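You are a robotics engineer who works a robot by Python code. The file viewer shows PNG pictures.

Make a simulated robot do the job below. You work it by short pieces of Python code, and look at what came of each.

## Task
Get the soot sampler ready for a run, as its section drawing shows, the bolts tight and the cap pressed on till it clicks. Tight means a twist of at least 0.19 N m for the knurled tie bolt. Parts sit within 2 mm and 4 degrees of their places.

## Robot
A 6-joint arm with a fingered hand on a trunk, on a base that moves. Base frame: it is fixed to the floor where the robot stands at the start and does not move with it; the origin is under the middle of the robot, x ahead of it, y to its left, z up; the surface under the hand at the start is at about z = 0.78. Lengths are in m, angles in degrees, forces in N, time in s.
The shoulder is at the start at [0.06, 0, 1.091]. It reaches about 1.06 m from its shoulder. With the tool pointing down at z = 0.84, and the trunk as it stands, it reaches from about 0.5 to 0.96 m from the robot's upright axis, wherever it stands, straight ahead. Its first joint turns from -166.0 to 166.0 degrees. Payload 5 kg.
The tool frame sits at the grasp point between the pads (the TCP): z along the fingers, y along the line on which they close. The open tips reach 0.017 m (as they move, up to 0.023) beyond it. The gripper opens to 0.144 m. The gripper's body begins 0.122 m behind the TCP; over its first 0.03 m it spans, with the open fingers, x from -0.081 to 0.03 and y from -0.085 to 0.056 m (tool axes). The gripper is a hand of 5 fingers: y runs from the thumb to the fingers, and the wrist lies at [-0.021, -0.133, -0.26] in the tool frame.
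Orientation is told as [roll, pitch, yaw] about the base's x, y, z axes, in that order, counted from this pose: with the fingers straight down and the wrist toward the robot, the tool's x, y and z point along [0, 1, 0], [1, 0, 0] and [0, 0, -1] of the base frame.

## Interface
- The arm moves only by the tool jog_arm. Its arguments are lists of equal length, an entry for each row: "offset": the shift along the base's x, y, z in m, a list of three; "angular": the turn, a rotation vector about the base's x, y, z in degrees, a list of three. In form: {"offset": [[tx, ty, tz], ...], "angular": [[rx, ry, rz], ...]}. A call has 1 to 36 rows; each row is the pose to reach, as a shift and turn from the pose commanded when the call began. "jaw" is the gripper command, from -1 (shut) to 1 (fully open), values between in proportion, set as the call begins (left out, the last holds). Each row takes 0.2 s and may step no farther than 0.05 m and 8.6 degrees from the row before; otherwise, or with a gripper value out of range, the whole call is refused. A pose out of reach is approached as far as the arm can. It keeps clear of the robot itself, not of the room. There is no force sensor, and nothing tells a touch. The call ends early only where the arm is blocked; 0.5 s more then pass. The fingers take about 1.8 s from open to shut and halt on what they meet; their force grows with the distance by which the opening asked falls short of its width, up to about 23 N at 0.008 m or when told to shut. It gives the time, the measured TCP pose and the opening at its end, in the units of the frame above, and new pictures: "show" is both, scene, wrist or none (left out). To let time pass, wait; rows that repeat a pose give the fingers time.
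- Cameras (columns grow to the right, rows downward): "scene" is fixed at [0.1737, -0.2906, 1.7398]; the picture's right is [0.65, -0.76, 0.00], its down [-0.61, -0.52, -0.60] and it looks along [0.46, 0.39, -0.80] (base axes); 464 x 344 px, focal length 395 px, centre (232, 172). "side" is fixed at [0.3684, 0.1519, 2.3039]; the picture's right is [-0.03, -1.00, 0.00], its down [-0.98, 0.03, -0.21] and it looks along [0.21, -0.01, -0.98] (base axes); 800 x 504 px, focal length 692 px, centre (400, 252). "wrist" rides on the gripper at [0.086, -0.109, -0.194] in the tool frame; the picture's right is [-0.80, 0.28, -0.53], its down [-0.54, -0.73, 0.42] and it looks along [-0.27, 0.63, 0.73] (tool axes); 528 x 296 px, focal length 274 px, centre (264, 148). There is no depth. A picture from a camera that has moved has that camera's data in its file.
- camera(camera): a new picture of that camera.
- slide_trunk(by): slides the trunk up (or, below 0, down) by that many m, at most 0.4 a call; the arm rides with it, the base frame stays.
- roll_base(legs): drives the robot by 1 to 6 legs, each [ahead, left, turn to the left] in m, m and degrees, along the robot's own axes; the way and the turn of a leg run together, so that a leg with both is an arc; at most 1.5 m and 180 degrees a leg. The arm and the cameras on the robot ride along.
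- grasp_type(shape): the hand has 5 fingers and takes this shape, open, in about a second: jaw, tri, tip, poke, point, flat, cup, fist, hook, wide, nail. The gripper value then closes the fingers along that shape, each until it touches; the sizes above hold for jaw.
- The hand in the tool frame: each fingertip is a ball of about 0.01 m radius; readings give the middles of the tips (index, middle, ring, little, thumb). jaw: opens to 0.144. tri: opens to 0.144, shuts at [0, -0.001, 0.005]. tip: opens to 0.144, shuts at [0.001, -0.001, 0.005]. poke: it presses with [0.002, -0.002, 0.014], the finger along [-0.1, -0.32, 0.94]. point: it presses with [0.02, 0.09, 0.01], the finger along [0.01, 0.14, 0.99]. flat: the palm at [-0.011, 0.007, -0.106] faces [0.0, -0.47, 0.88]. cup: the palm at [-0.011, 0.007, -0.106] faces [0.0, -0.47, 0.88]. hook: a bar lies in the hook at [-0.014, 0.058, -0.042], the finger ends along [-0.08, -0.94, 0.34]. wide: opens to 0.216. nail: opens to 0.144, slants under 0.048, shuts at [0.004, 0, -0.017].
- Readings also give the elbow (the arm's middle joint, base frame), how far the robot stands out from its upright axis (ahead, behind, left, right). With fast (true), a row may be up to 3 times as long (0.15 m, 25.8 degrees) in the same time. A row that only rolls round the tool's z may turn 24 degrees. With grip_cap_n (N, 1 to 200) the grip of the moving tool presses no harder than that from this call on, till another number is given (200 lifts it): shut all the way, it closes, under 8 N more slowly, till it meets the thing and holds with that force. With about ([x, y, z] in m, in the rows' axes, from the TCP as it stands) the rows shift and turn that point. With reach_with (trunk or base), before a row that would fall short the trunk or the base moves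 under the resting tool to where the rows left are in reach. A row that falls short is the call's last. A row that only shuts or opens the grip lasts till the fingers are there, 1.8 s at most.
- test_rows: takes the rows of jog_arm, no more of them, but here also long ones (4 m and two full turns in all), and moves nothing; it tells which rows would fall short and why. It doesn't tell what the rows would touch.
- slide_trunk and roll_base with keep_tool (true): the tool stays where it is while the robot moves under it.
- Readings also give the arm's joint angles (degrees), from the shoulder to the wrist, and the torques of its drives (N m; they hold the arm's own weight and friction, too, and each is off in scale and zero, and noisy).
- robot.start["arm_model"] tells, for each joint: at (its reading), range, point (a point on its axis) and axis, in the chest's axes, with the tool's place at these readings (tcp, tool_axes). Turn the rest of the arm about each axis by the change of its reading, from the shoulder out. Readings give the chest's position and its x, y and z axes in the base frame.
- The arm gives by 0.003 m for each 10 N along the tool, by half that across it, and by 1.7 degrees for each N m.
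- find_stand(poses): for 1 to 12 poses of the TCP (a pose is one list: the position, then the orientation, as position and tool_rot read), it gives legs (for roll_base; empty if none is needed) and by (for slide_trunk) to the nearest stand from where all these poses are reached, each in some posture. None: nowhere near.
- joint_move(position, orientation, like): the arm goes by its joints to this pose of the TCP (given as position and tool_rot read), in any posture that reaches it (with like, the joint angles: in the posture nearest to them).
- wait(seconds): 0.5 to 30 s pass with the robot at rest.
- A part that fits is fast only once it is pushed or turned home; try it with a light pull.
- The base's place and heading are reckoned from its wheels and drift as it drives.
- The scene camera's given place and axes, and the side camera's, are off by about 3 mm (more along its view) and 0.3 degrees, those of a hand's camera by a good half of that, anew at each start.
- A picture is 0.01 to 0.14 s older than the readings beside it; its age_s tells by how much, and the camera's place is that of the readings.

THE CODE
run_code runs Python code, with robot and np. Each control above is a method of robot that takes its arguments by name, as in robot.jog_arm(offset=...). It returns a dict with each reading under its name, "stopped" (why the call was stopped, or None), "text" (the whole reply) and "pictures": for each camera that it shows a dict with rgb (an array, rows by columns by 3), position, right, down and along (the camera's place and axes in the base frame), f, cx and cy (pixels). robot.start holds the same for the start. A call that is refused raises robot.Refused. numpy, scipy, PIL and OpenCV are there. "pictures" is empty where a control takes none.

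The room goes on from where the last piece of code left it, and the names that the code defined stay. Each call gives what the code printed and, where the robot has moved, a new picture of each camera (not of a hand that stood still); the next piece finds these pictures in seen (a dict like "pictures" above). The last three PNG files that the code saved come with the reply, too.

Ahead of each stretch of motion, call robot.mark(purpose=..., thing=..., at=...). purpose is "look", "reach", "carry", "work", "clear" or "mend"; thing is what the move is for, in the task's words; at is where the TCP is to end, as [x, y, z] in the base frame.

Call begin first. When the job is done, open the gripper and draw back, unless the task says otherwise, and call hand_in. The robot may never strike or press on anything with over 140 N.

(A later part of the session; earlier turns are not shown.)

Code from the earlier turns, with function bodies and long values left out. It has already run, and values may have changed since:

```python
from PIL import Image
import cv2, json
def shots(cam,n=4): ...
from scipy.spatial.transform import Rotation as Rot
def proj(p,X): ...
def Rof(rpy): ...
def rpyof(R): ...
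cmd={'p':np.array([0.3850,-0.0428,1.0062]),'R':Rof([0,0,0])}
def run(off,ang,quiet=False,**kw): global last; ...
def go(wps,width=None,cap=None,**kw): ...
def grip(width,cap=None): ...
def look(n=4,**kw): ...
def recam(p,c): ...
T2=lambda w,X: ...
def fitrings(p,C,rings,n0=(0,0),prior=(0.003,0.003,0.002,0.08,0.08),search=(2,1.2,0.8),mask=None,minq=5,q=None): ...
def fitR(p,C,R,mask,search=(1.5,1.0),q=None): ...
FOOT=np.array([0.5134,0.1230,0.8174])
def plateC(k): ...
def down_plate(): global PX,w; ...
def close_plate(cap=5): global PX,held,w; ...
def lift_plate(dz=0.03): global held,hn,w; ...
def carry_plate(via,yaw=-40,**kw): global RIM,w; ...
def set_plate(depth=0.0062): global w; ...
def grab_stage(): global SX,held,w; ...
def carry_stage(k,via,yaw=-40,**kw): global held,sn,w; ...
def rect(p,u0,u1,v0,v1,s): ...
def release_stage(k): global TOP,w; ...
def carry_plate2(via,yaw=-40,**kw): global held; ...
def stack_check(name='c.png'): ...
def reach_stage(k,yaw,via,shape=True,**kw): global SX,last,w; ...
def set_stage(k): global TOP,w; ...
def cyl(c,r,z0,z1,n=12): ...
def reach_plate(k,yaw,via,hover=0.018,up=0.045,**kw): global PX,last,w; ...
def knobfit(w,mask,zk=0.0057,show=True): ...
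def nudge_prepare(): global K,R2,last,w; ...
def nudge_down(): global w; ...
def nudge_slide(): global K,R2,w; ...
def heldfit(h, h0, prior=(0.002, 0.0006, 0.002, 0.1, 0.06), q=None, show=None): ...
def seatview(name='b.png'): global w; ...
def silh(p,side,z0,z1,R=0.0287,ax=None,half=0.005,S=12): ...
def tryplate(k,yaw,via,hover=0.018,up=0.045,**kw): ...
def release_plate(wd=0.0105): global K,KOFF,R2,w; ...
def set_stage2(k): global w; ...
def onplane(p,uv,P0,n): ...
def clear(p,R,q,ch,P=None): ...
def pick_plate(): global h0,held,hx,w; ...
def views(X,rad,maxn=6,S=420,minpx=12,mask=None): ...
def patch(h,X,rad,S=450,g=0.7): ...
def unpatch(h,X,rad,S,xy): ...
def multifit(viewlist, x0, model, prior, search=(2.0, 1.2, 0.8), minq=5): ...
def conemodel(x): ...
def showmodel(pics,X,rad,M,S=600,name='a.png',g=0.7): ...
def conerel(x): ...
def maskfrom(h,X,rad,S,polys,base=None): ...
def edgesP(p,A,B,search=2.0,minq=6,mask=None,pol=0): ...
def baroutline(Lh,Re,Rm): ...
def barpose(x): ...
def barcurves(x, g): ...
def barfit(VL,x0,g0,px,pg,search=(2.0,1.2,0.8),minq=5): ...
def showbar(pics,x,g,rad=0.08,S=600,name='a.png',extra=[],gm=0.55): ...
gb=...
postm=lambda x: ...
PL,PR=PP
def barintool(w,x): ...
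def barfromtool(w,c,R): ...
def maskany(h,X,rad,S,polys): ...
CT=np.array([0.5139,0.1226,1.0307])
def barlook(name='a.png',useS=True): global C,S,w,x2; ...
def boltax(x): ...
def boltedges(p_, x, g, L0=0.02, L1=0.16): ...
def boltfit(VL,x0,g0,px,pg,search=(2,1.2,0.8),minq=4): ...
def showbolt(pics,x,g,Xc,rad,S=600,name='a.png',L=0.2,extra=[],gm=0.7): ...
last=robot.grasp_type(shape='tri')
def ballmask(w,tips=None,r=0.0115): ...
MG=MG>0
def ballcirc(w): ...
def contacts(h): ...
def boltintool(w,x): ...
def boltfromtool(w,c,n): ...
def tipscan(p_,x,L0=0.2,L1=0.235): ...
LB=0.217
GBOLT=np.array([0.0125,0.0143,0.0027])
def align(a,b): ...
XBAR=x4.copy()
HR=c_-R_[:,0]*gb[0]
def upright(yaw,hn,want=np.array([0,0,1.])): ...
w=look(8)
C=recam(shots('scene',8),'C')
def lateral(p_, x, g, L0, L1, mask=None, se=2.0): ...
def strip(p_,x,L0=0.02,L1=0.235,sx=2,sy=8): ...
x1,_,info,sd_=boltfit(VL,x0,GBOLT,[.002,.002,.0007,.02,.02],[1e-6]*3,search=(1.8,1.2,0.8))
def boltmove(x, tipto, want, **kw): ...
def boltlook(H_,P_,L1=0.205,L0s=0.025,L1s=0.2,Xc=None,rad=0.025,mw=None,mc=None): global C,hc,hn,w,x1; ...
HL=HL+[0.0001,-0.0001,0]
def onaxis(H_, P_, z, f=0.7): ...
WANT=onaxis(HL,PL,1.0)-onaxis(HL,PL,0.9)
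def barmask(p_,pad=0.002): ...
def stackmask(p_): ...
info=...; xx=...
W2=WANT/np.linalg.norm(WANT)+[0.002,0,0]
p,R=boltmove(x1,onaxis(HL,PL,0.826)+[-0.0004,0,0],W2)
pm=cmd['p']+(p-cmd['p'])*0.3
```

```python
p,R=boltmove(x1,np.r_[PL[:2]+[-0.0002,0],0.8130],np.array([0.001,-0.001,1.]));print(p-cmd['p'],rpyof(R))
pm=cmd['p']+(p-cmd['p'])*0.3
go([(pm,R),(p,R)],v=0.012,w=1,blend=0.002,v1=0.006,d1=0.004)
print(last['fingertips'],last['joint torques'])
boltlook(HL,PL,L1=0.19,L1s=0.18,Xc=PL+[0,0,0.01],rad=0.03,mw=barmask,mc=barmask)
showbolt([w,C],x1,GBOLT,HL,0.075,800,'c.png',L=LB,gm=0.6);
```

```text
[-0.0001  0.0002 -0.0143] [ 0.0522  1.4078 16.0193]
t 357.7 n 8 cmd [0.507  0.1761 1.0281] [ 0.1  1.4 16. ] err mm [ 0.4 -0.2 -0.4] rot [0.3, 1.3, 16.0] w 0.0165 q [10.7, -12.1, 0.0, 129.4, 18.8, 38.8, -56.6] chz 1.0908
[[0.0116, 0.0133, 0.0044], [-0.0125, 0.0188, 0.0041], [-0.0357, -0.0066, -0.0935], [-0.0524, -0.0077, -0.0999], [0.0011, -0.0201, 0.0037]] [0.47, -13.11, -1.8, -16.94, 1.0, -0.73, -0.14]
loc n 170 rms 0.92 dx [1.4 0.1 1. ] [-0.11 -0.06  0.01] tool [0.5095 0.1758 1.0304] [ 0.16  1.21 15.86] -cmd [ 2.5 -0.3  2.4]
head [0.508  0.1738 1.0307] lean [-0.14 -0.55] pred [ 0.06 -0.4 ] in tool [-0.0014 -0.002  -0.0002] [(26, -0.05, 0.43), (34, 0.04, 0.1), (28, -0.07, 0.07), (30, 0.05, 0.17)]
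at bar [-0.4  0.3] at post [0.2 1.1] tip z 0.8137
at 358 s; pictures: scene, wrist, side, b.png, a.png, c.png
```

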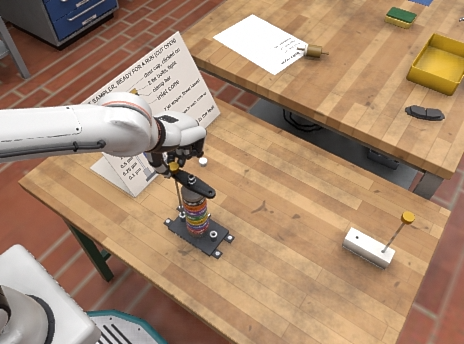

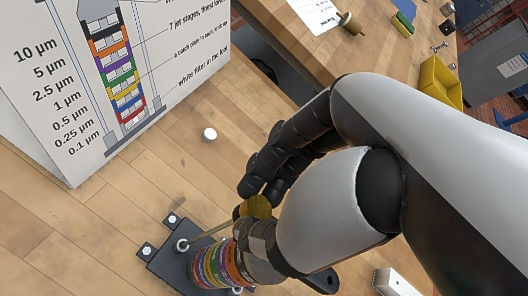

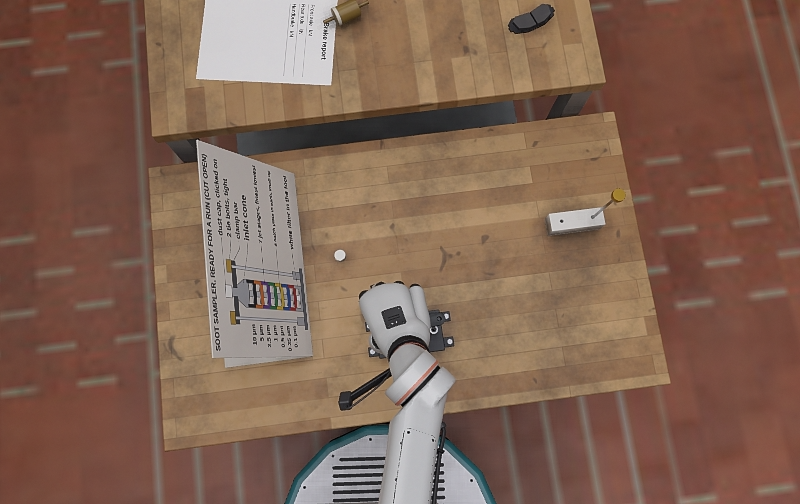

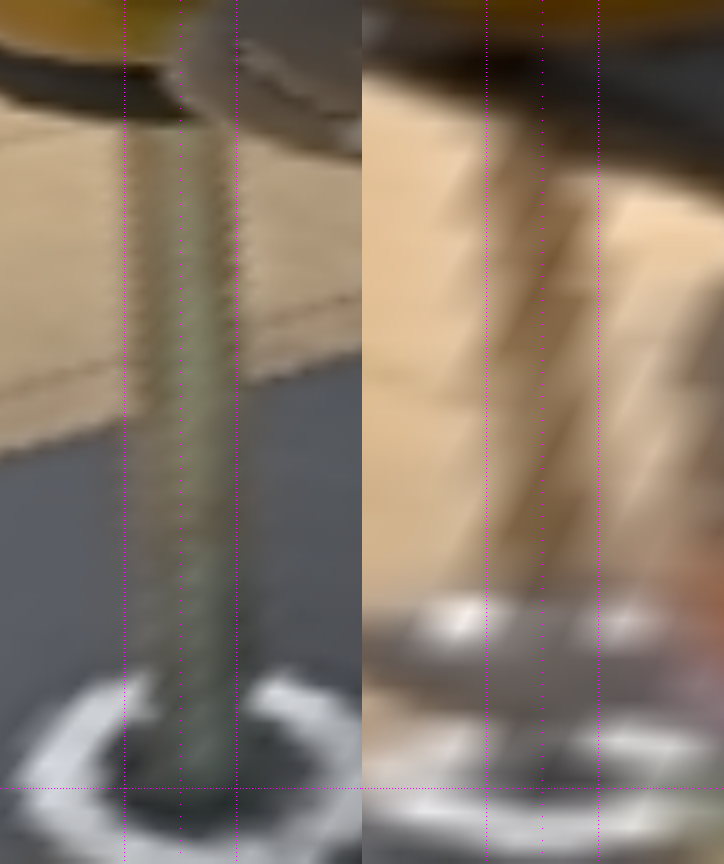

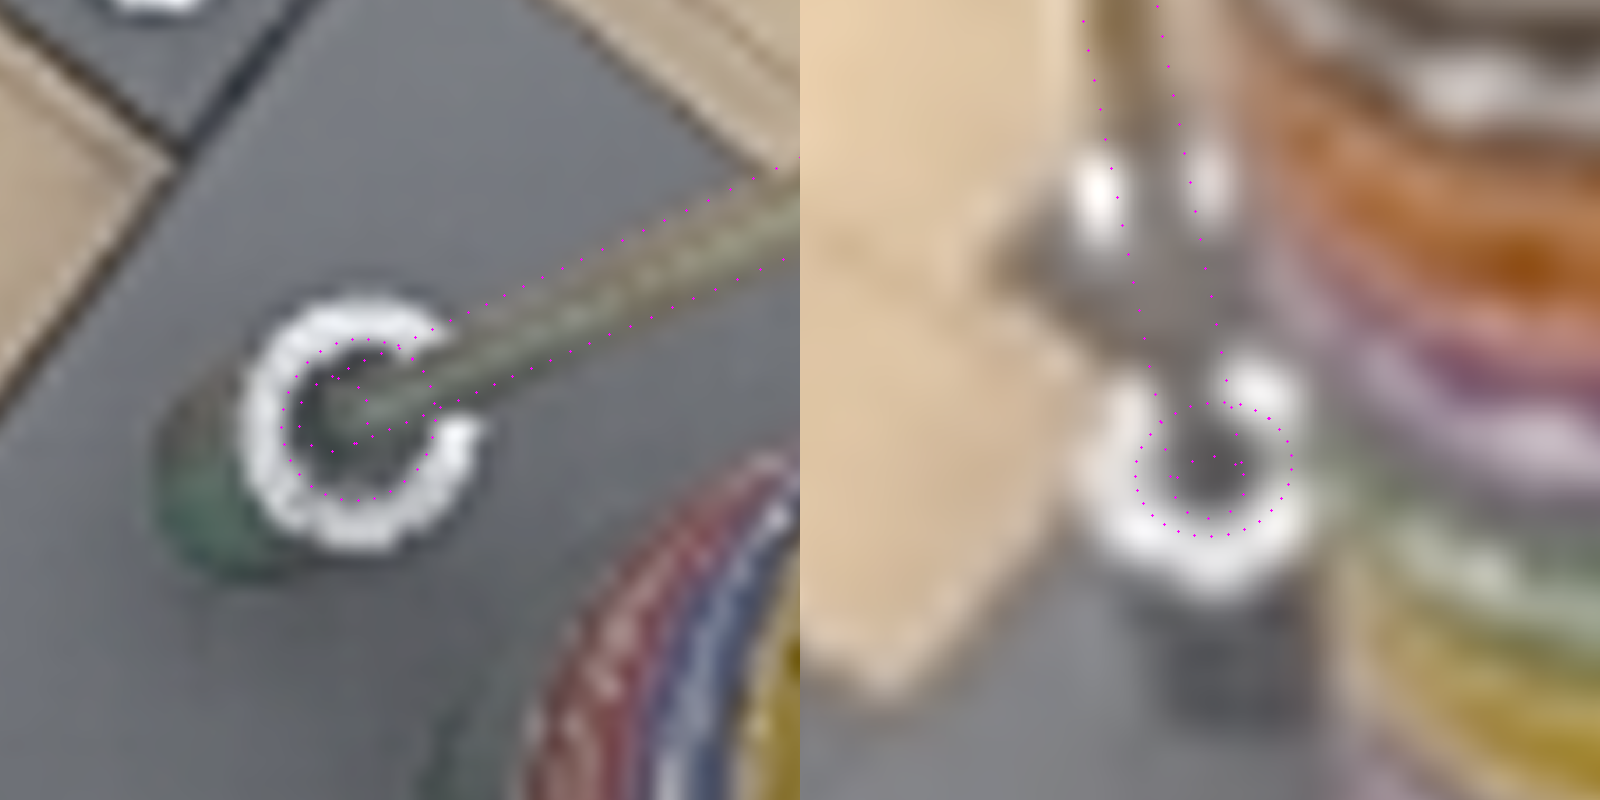

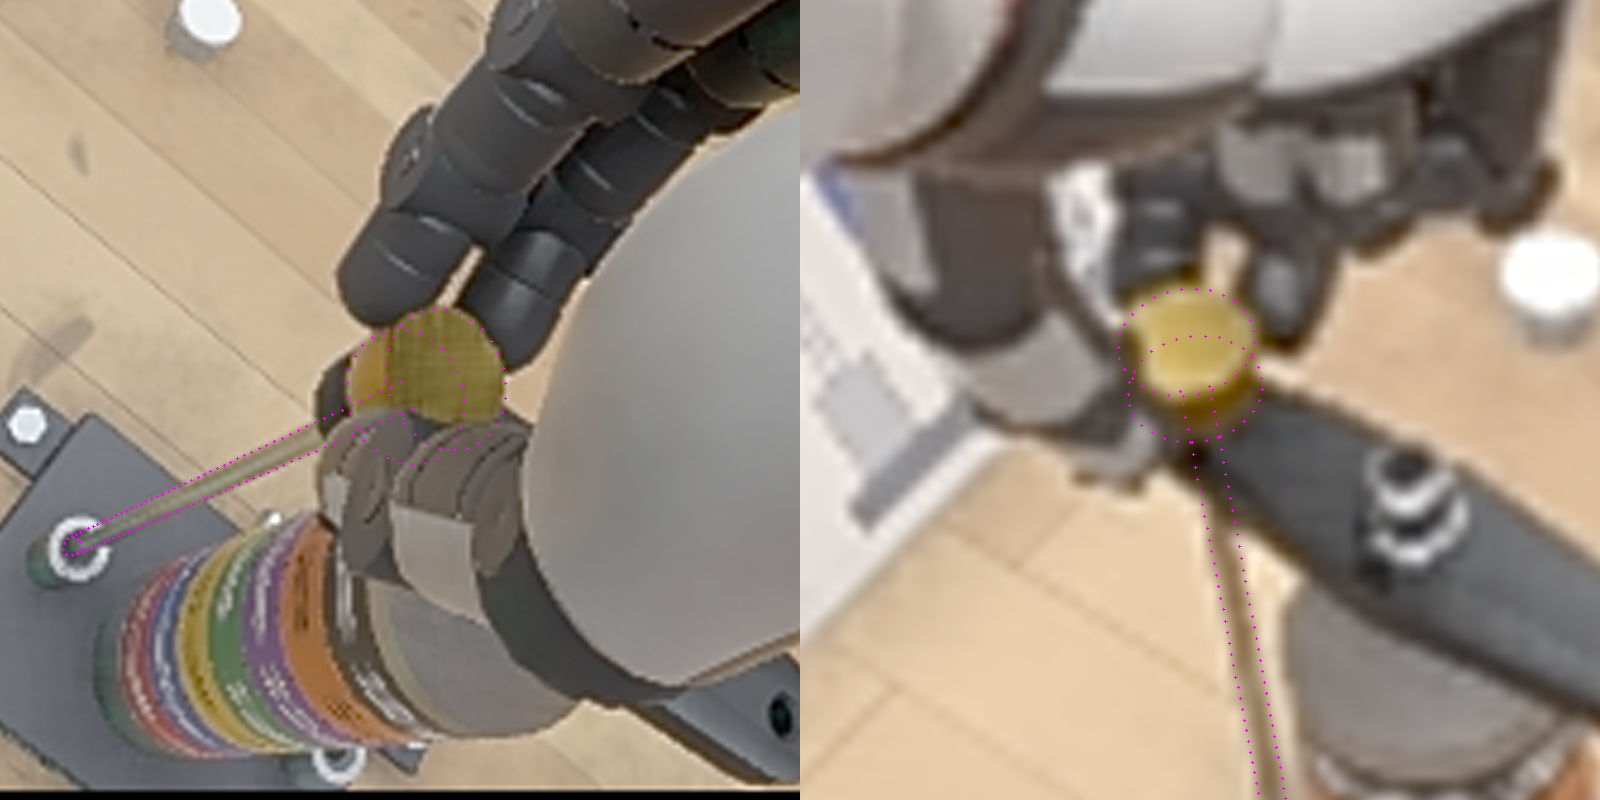

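```python
HT=np.array([-0.0007,0.0010,0.0])      # head's axis in the robot's own tool frame
EL=np.array([-0.0004,0.002,0.0])       # picture frame's offset
def turnrows(A,y0,y1,z0,z1,d0,d1,lift=0.0,rate=8.4,first=None,zexp=1.0):
    # rows that turn the hand about the vertical through A; d: arm's error (true - commanded)
    tot=abs(y1-y0);steps=[];s=0
    n=int(np.ceil(tot/rate))+1
    wv=np.ones(n);wv[0]=wv[-1]=0.5
    t=np.cumsum(wv)/wv.sum();Ps=[];Rs=[]
    e0=cmd['p']-(np.r_[A[:2],z0]-Rof([0,0,y0])@HT-np.r_[d0,0]);r0=Rot.from_matrix(cmd['R']@Rof([0,0,y0]).T).as_rotvec()
    for k in t:
        y=y0+(y1-y0)*k;R=Rof([0,0,y]);d=np.array(d0)+(np.array(d1)-np.array(d0))*k;fade=max(0,1-k*tot/(first or 35.))
        P_=np.r_[A[:2],z0+(z1-z0)*k**zexp+lift*min(1,np.sin(np.pi*k)*2.2)]-R@HT-np.r_[d,0]+e0*fade
        Ps.append(P_);Rs.append(Rot.from_rotvec(r0*fade).as_matrix()@R)
    off=np.array(Ps)-cmd['p'];ang=np.array([Rot.from_matrix(R@cmd['R'].T).as_rotvec(degrees=True) for R in Rs])
    # keep the rotation vector continuous past a half turn
    for i in range(1,len(ang)):
        if ang[i]@ang[i-1]<0 and np.linalg.norm(ang[i])>90: a=np.linalg.norm(ang[i]);ang[i]=ang[i]/a*(a-360)
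    return off,ang
def headfit(w,C,A,z0,S=None,px=(.001,.001,.002),useC=True,show=True,name='a.png'):
    x0=np.r_[A[:2],z0,0,0];MH=MGo|ballmask(w)
    VL=[(w,MH,1,[0,1],0.03,0.04)]
    x,_,info,sd_=boltfit(VL,x0,GBOLT,list(px)+[1e-5,1e-5],[1e-6]*3,search=(2.2,1.2,0.8))
    if show: showbolt([w,C],x,GBOLT,x[:3]-[0,0,0.01],0.06,800,name,L=LB,gm=0.6,extra=[(CT,0.008,None)])
    return x[:3],[i[1:] for i in info]
MGo=np.zeros((296,528),np.uint8);cv2.fillPoly(MGo,[np.array([(226,240),(232,228),(246,224),(262,226),(274,222),(290,175),(340,140),(528,0),(528,296),(226,296)])],1);MGo=MGo>0
AL=np.array([0.5083,0.1744]);ZH=1.0307
robot.mark(purpose='work',thing='tie bolt',at=[0.508,0.174,1.034])
grip(0.033)
off,ang=turnrows(AL,16,60,cmd['p'][2]+0.002,1.0342,(0.0003,-0.0006),(0.0005,-0.0003),first=30)
print(robot.test_rows(offset=off.round(5).tolist(),angular=ang.round(3).tolist())['text'][:100])
run(off,ang);YAW=60
print(last['fingertips'])
w=look(8);C=recam(shots('scene',8),'C')
X,info=headfit(w,C,AL,ZH,px=(.002,.002,.0005));print(X,info,T2(w,X))
```

```text
t 359.2 n 1 cmd [0.507  0.1761 1.0281] [ 0.1  1.4 16. ] err mm [ 0.  -0.3 -0.8] rot [0.3, 1.3, 16.0] w 0.0336 q [10.7, -12.1, 0.0, 129.5, 18.8, 38.8, -56.7] chz 1.0908
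tips [0.0128, 0.0261, 0.005] [-0.0003, -0.0288, 0.004]
every row is in reach
fingertips at the last pose, as now bent (base frame): [[0.509, 0.203, 1.029],
t 361.1 n 7 cmd [0.5067 0.1742 1.0342] [ 0.  0. 60.] err mm [ 1.9 -0.1  0.5] rot [0.0, -0.1, 60.2] w 0.0329 q [18.5, 1.3, 0.0, 115.4, 21.6, 73.3, -118.9] chz 1.0908
[[0.0128, 0.0261, 0.005], [-0.0122, 0.027, 0.0061], [-0.0347, -0.0105, -0.0792], [-0.0518, -0.0125, -0.0879], [-0.0003, -0.0288, 0.004]]
loc n 148 rms 0.87 dx [-0.3  2.1  0.1] [ 0.02 -0.27 -0.09] tool [0.51   0.1757 1.036 ] [-0.24 -0.27 60.02] -cmd [3.3 1.6 1.8]
[0.5078 0.1747 1.0308] [(17, -0.09, 0.17), (8, 0.19, 0.19)] [ 0.0015 -0.002   0.0052]
at 361 s; pictures: scene, wrist, side, a.png
```

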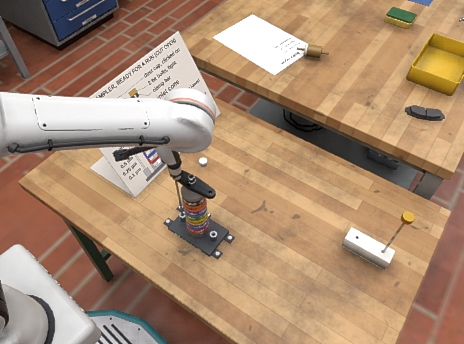

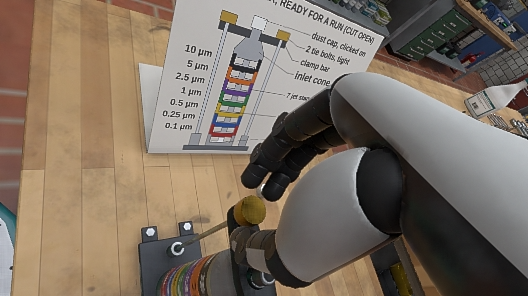

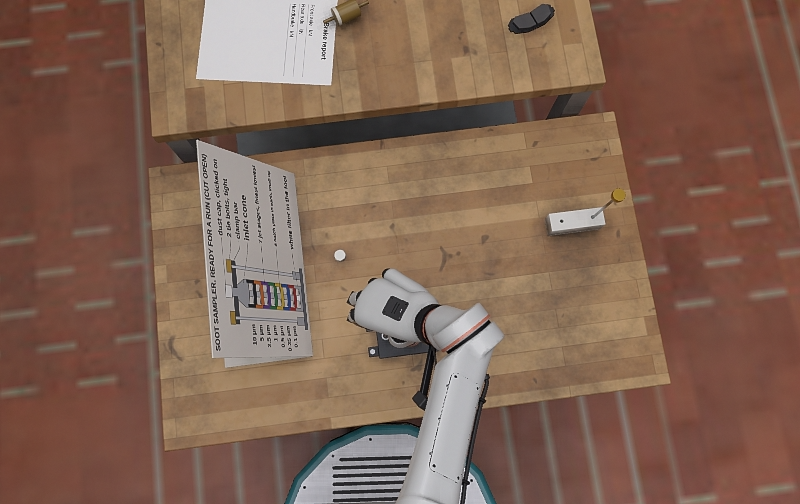

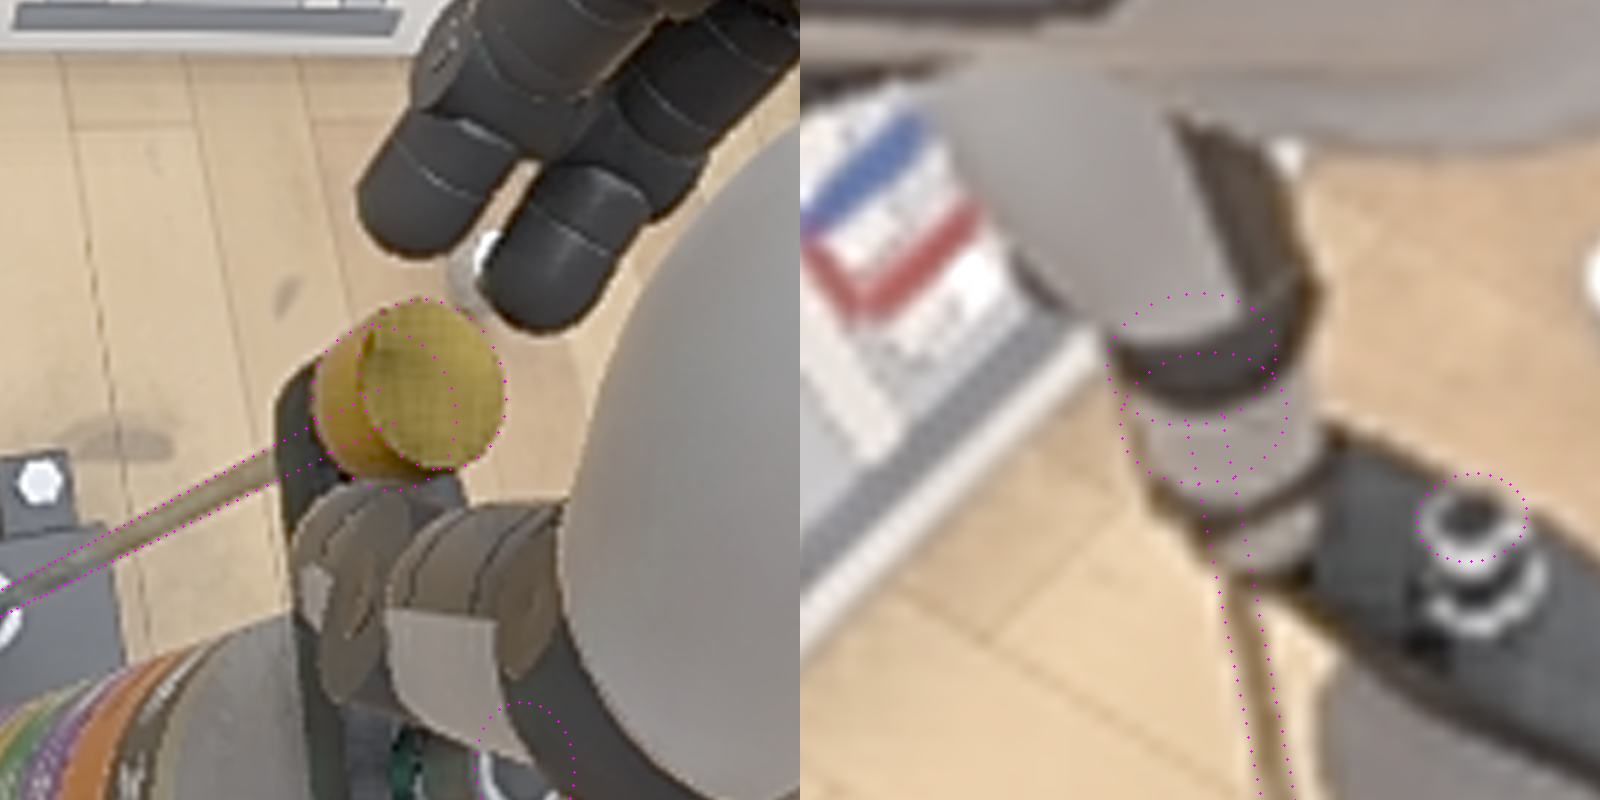

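```python
HT=np.array([-0.0035,0.00055,0.0]);D0=np.array([0.0004,0.0015]);AL=np.array([0.5081,0.1746])
def turnpos(A,y,z,d=None): return np.r_[A[:2],z]-Rof([0,0,y])@HT-np.r_[D0 if d is None else d,0]
p=turnpos(AL,60,1.0338);print(p-cmd['p'])
go([(p,60)],v=0.01)
grip(0,cap=20);print(last['fingertips'],last['joint torques'])
w=look(6);X,info=headfit(w,C,AL,ZH,px=(.002,.002,.0005),show=False);print(X,info,T2(w,X),contacts(T2(w,X)))
if np.linalg.norm((T2(w,X)-[-0.001,-0.001,0])[:2])<0.0018:
    off,ang=turnrows(AL,60,-70,1.0338,1.0323,D0,D0,zexp=0.5)
    run(off,ang);YAW=-70
    print(last['fingertips'],last['joint torques'])
    w=look(8)
C=recam(shots('scene',8),'C')
X,info=headfit(w,C,AL,ZH-0.001,px=(.001,.001,.002));print(X,info,T2(w,X))
```

```text
[-0.0023  0.0002 -0.0004]
t 362.0 n 2 cmd [0.5044 0.1744 1.0338] [ 0.  0. 60.] err mm [ 1.1 -0.5  0.4] rot [0.0, -0.1, 59.9] w 0.0329 q [18.6, 0.9, 0.0, 115.9, 21.6, 73.3, -118.8] chz 1.0908
t 363.3 n 1 cmd [0.5044 0.1744 1.0338] [ 0.  0. 60.] err mm [ 0.7 -0.4 -0.1] rot [0.1, -0.2, 60.0] w 0.0167 q [18.6, 0.9, 0.0, 116.0, 21.6, 73.2, -118.9] chz 1.0907
tips [0.0127, 0.0144, 0.0049] [0.0003, -0.0187, 0.0036]
[[0.0127, 0.0144, 0.0049], [-0.0133, 0.0198, 0.0062], [-0.0352, -0.01, -0.0817], [-0.0508, -0.0117, -0.0914], [0.0003, -0.0187, 0.0036]] [1.23, -18.16, -1.83, -16.32, 2.39, 0.92, -0.19]
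loc n 152 rms 0.87 dx [-0.7  2.3  0.3] [-0.09 -0.14 -0.18] tool [0.5066 0.1763 1.0347] [-0.06 -0.25 59.89] -cmd [2.2 1.9 0.9]
[0.5078 0.1748 1.0307] [(6, 0.01, 0.12), (7, -0.01, 0.22)] [-0.0018 -0.0006  0.004 ] [19.8, 21.6, 20.2]
t 367.1 n 17 cmd [0.5108 0.1748 1.0323] [  0.   0. -70.] err mm [2.5 1.6 1.1] rot [0.5, -0.1, -70.0] w 0.0149 q [-15.4, -2.2, 0.0, 119.3, -62.9, 77.3, 82.3] chz 1.0898
[[0.0121, 0.0128, 0.0052], [-0.0126, 0.0187, 0.0044], [-0.0355, -0.0054, -0.093], [-0.0523, -0.0081, -0.1007], [-0.0019, -0.0189, 0.0043]] [3.44, -15.08, -1.8, -14.63, -2.73, 0.28, -0.21]
loc n 475 rms 0.77 dx [-1.5 -1.2  0.4] [-0.14  0.1  -0.07] tool [0.5111 0.1746 1.0346] [  0.31  -0.11 -69.97] -cmd [ 0.3 -0.2  2.3]
[0.5085 0.1749 1.0302] [(3, -0.62, 0.62), (6, 0.15, 0.18)] [-0.0024 -0.0012  0.0044]
at 367 s; pictures: scene, wrist, side, a.png
```

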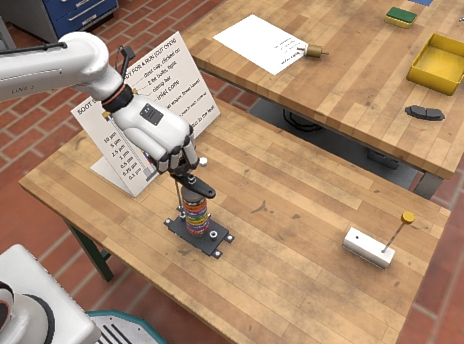

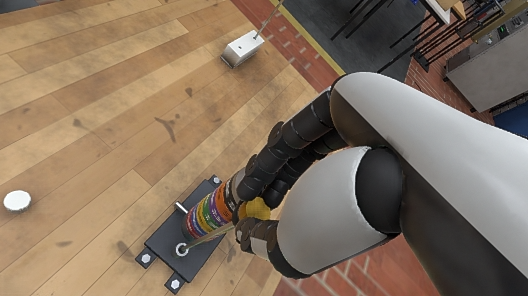

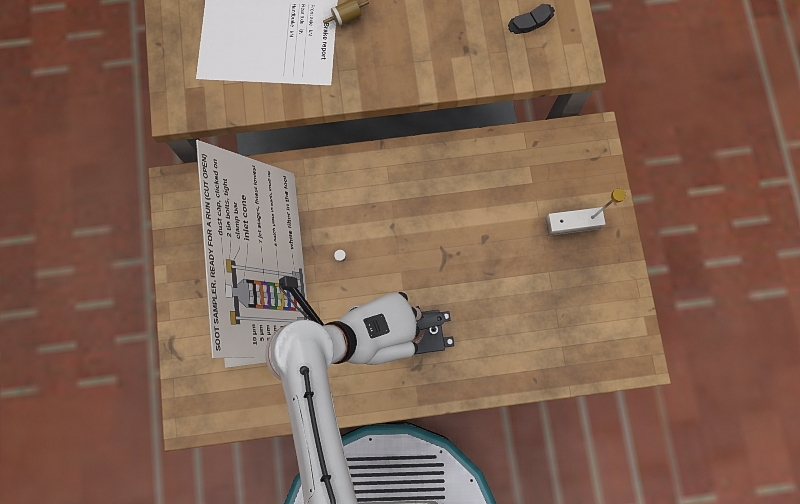

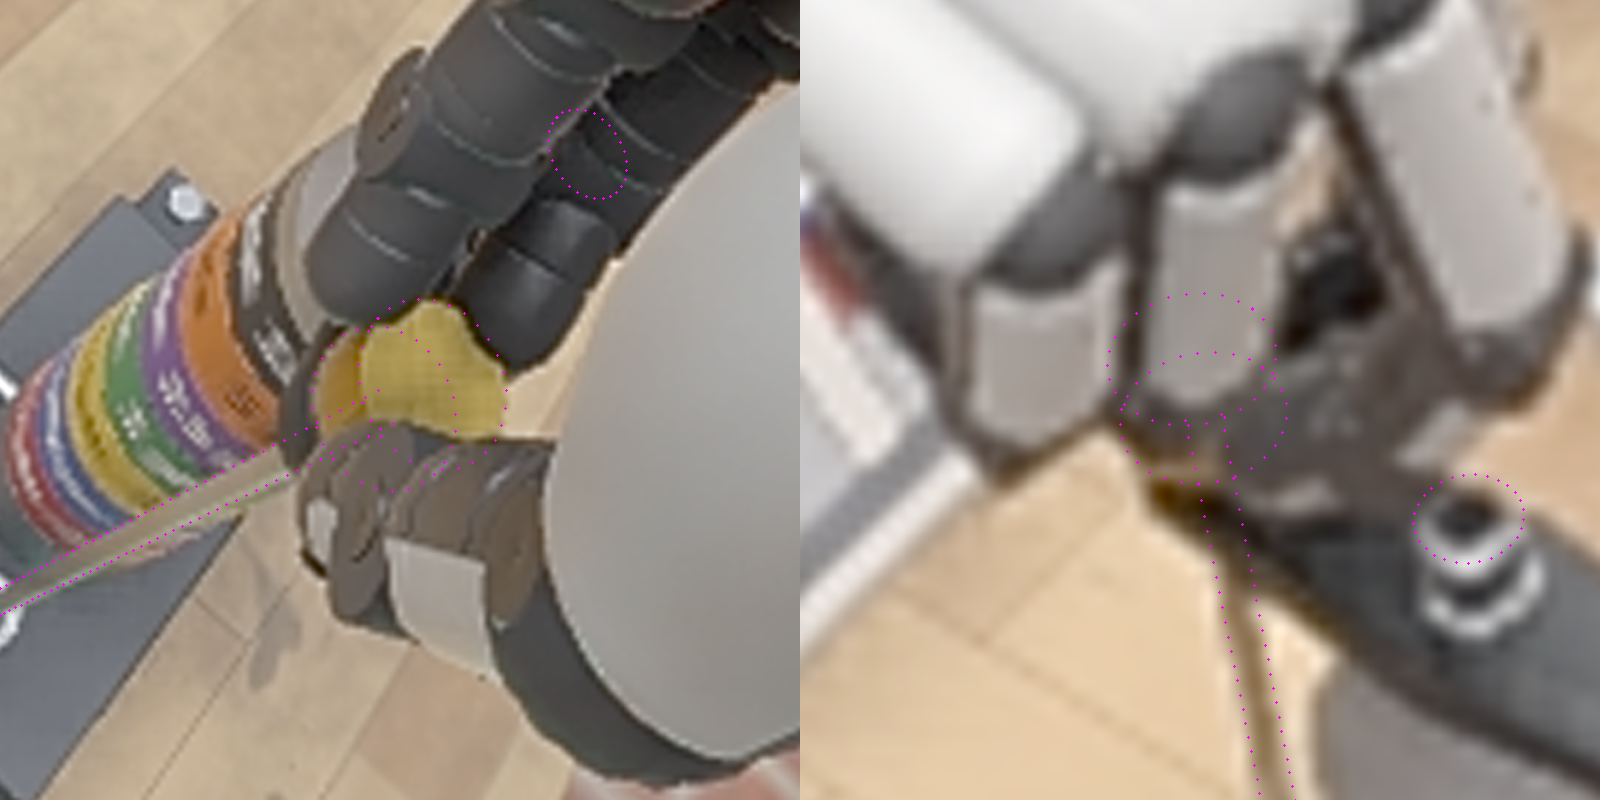

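```python
HT=np.array([-0.0048,0.0005,0.0]);AL=np.array([0.5084,0.1749])
off,ang=turnrows(AL,-70,-195,1.0323,1.0320,D0,D0,first=20)
print(robot.test_rows(offset=off.round(5).tolist(),angular=ang.round(3).tolist())['text'][:200])
run(off,ang);YAW=-195
print(last['fingertips'],last['joint torques'])
try: w=look(8)
except Exception as e: print('loc failed',e);w=shots('wrist',8)
C=recam(shots('scene',8),'C')
X,info=headfit(w,C,AL,ZH-0.001,px=(.001,.001,.002));print(X,info,T2(w,X))
```

```text
every row is in reach
fingertips at the last pose, as now bent (base frame): [[0.492, 0.16, 1.027], [0.492, 0.185, 1.027], [0.522, 0.201, 1.125], [0.529, 0.216, 1.132], [0.526, 0.165, 1.028]]
t 370.7 n 16 cmd [0.5072 0.1686 1.032 ] [  0.   0. 165.] err mm [1.5 0.6 1.5] rot [0.4, 0.3, 164.7] w 0.0155 q [2.7, 26.2, 0.0, 82.9, -43.7, 136.1, 141.3] chz 1.0906
[[0.0121, 0.0128, 0.0052], [-0.013, 0.0193, 0.0053], [-0.0355, -0.0054, -0.093], [-0.0523, -0.0081, -0.1007], [-0.0012, -0.0193, 0.0036]] [3.15, -24.26, -1.87, -10.92, -1.13, 0.87, 0.21]
loc n 89 rms 0.72 dx [-2.9  1.5 -1. ] [0.12 0.12 0.  ] tool [0.5063 0.1721 1.0337] [  0.22   0.12 164.8 ] -cmd [-0.9  3.5  1.7]
[0.5079 0.1745 1.0298] [(4, 0.01, 0.08), (6, 0.05, 0.22)] [-0.0028 -0.0009  0.0039]
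at 371 s; pictures: scene, wrist, side, a.png
```

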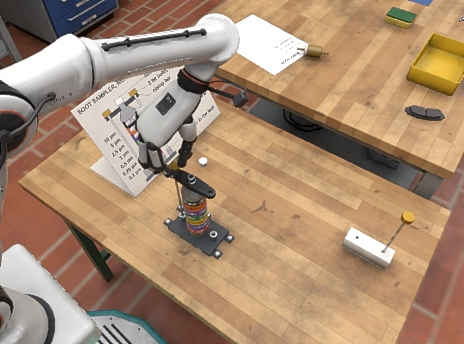

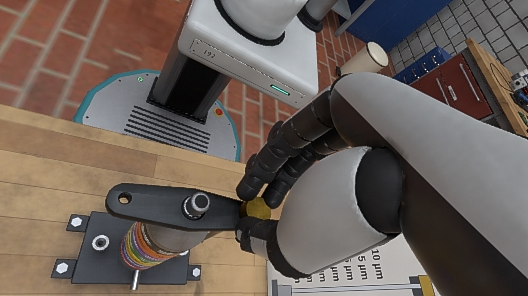

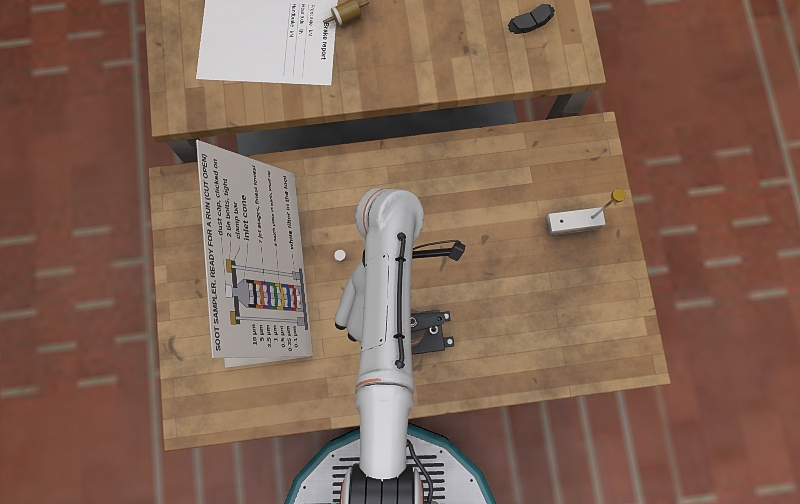

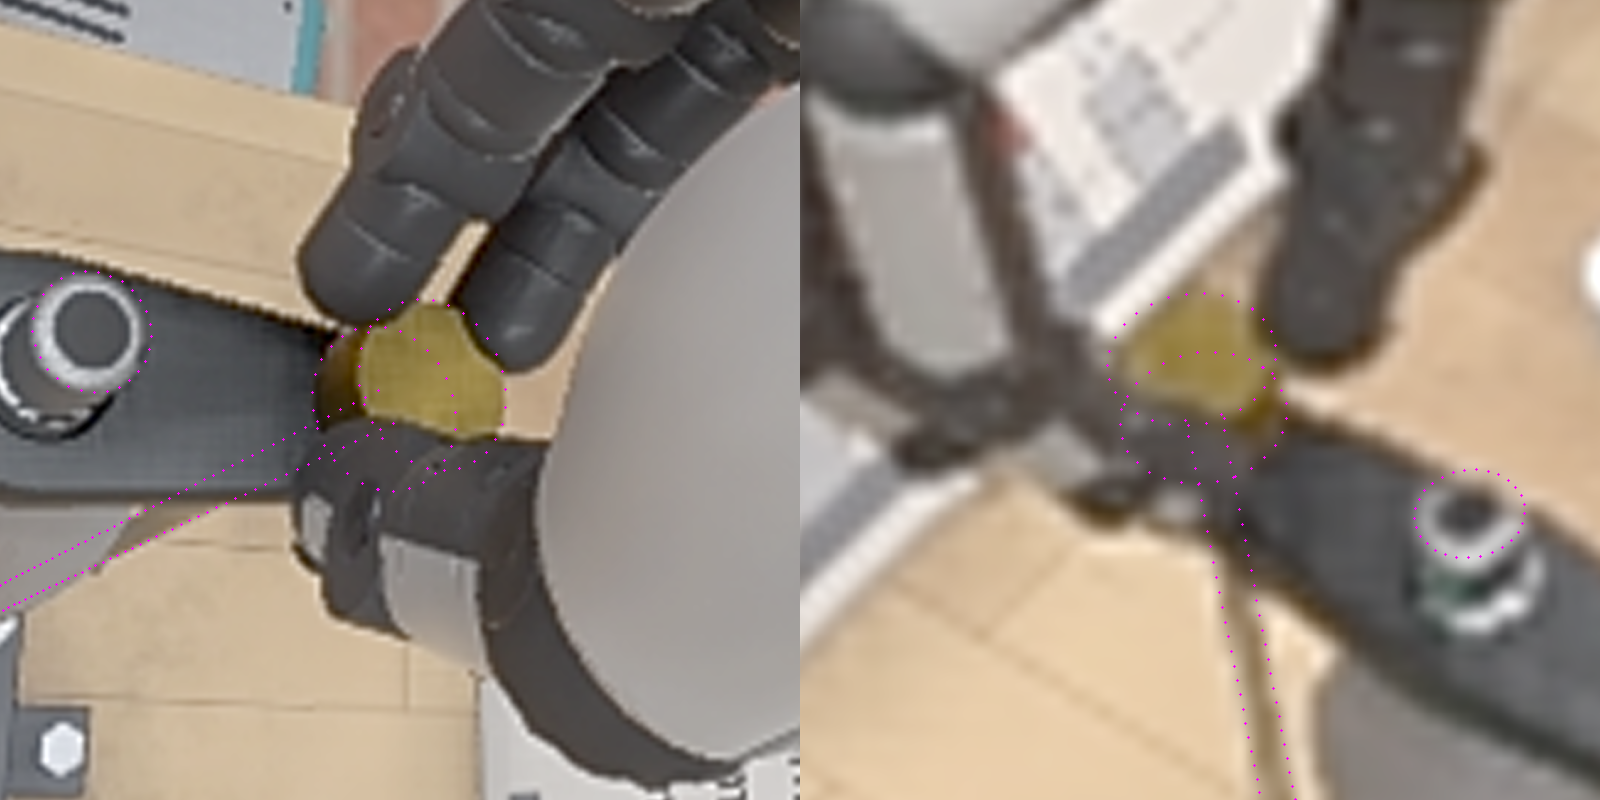

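```python
import inspect
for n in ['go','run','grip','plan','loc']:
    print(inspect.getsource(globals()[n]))
print(HT,D0,AL,XBAR,HL,HR,GBOLT)
w=look(6);C=recam(shots('scene',6),'C')
Image.fromarray(w['rgb']).resize((1056,592),Image.LANCZOS).save('a.png')
Image.fromarray(C['rgb']).resize((928,688),Image.LANCZOS).save('b.png')
```

```text
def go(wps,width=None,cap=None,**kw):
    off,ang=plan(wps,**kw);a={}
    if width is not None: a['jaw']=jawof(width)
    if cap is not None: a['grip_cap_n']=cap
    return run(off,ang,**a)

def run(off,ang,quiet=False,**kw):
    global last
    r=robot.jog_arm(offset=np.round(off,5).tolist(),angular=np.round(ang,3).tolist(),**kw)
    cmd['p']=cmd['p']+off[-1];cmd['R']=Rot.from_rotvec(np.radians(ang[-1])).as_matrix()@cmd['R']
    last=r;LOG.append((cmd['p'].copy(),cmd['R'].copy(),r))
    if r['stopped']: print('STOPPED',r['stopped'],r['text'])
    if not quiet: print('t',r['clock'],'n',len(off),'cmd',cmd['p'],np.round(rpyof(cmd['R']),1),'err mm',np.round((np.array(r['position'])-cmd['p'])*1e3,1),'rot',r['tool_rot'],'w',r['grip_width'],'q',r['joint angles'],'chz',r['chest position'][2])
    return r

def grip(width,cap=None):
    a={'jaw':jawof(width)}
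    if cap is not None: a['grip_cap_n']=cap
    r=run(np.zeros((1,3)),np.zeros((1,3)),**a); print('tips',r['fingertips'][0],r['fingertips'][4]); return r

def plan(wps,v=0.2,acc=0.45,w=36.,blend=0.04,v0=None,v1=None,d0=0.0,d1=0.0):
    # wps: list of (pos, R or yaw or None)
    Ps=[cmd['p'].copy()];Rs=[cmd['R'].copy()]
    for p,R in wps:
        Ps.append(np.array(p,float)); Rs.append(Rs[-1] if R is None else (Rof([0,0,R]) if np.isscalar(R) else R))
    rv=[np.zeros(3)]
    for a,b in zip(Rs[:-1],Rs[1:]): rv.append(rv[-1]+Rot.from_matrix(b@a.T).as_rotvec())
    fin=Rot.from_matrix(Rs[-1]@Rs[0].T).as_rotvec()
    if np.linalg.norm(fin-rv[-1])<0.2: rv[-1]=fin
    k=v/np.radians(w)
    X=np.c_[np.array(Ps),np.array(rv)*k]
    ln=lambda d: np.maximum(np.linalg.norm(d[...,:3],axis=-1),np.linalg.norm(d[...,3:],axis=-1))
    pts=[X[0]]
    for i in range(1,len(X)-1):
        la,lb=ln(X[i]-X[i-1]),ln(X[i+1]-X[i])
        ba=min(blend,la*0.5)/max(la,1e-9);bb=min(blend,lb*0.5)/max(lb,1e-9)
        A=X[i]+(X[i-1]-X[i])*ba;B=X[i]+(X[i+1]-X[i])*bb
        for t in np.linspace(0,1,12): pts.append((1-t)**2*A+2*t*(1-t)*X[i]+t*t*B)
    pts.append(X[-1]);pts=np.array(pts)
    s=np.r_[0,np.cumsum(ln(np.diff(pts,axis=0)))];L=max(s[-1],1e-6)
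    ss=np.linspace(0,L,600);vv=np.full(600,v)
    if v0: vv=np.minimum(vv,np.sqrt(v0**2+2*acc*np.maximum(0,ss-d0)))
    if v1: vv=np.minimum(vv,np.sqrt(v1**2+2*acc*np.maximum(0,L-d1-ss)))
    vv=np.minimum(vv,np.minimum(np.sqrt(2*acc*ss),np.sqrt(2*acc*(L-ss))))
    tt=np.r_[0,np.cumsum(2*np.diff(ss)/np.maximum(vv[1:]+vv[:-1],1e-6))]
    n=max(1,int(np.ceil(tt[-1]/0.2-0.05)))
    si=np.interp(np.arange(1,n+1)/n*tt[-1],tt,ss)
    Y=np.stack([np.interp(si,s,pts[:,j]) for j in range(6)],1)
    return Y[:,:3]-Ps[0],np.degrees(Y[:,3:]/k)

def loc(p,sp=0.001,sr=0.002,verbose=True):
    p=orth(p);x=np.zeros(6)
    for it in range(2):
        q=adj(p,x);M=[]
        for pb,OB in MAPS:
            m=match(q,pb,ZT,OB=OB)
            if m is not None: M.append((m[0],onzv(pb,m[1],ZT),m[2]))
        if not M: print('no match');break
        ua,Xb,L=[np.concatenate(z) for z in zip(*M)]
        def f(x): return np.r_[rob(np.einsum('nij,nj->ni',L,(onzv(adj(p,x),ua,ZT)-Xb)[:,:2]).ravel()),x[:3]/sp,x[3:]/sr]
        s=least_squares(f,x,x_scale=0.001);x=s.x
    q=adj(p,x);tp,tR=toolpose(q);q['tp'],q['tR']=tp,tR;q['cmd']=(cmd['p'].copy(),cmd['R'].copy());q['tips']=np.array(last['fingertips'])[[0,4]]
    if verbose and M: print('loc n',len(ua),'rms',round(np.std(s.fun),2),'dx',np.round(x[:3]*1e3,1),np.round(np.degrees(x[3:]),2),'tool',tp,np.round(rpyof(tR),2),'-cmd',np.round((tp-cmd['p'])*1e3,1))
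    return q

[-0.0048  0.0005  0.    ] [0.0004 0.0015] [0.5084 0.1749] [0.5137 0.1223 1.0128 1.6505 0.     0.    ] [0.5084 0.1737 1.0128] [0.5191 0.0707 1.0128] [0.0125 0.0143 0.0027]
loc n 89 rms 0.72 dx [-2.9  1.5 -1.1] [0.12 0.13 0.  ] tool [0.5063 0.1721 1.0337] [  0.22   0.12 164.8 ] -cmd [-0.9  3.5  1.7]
at 371 s; pictures: a.png, b.png
```

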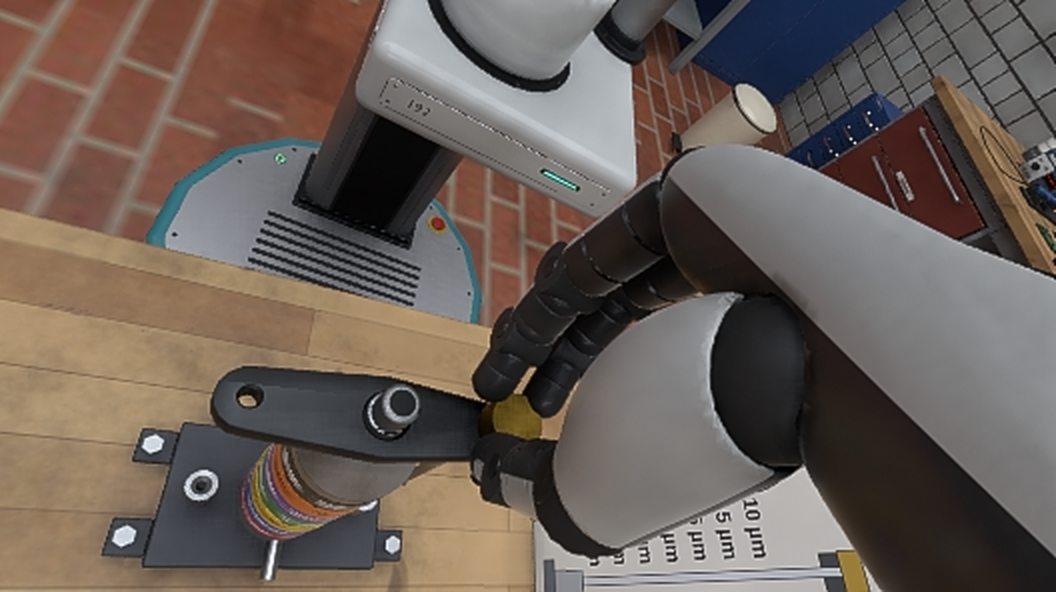

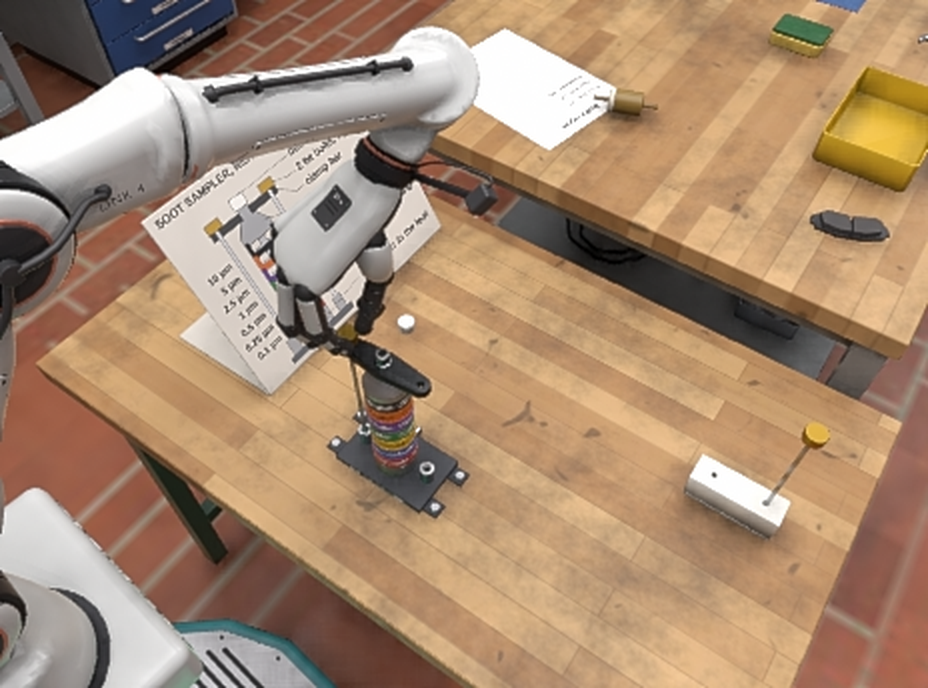

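```python
robot.mark(purpose="work",thing="left tie bolt",at=turnpos(AL,60,1.032).round(4).tolist())
grip(0.033)
print(last['joint torques'])
w=look(8);C=recam(shots('scene',8),'C')
h,info=headfit(w,C,AL,1.0298);print(h,info,'in tool',T2(w,h))
print('cmd-frame head',cmd['R'].T@(h-cmd['p']))
off,ang=turnrows(AL,-195,60,1.032,1.032,D0,D0,lift=0.012)
print(len(off),ang[[0,20,-2,-1]]);print(robot.test_rows(offset=np.round(off,5).tolist(),angular=np.round(ang,3).tolist())['text'][:400])
```

```text
t 372.9 n 1 cmd [0.5072 0.1686 1.032 ] [  0.   0. 165.] err mm [-0.1  0.2  0.2] rot [-0.1, 0.2, 164.9] w 0.0321 q [2.9, 25.9, 0.0, 83.5, -43.1, 135.7, 141.2] chz 1.0906
tips [0.012, 0.0279, 0.0067] [-0.0004, -0.0278, 0.0051]
[0.45, -24.97, -1.76, -13.85, 0.54, 1.65, -0.18]
loc n 91 rms 0.79 dx [-3.7  1.2 -1.3] [ 0.22  0.1  -0.18] tool [0.5037 0.1716 1.0327] [ -0.28  -0.05 164.84] -cmd [-3.6  3.   0.7]
[0.5079 0.1743 1.0299] [(16, 0.05, 0.17), (7, -0.08, 0.29)] in tool [-0.0037 -0.0034  0.0028]
cmd-frame head [-0.0057  0.0008  0.0021]
32 [[ -0.      -0.       4.1129]
 [ -0.      -0.     168.629 ]
 [  0.       0.     250.8871]
 [  0.       0.     255.    ]]
every row is in reach
fingertips at the last pose, as now bent (base frame): [[0.506, 0.205, 1.026], [0.528, 0.192, 1.026], [0.529, 0.149, 1.11], [0.543, 0.14, 1.12], [0.49, 0.151, 1.027]]
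at 373 s; pictures: scene, wrist, side, a.png
```

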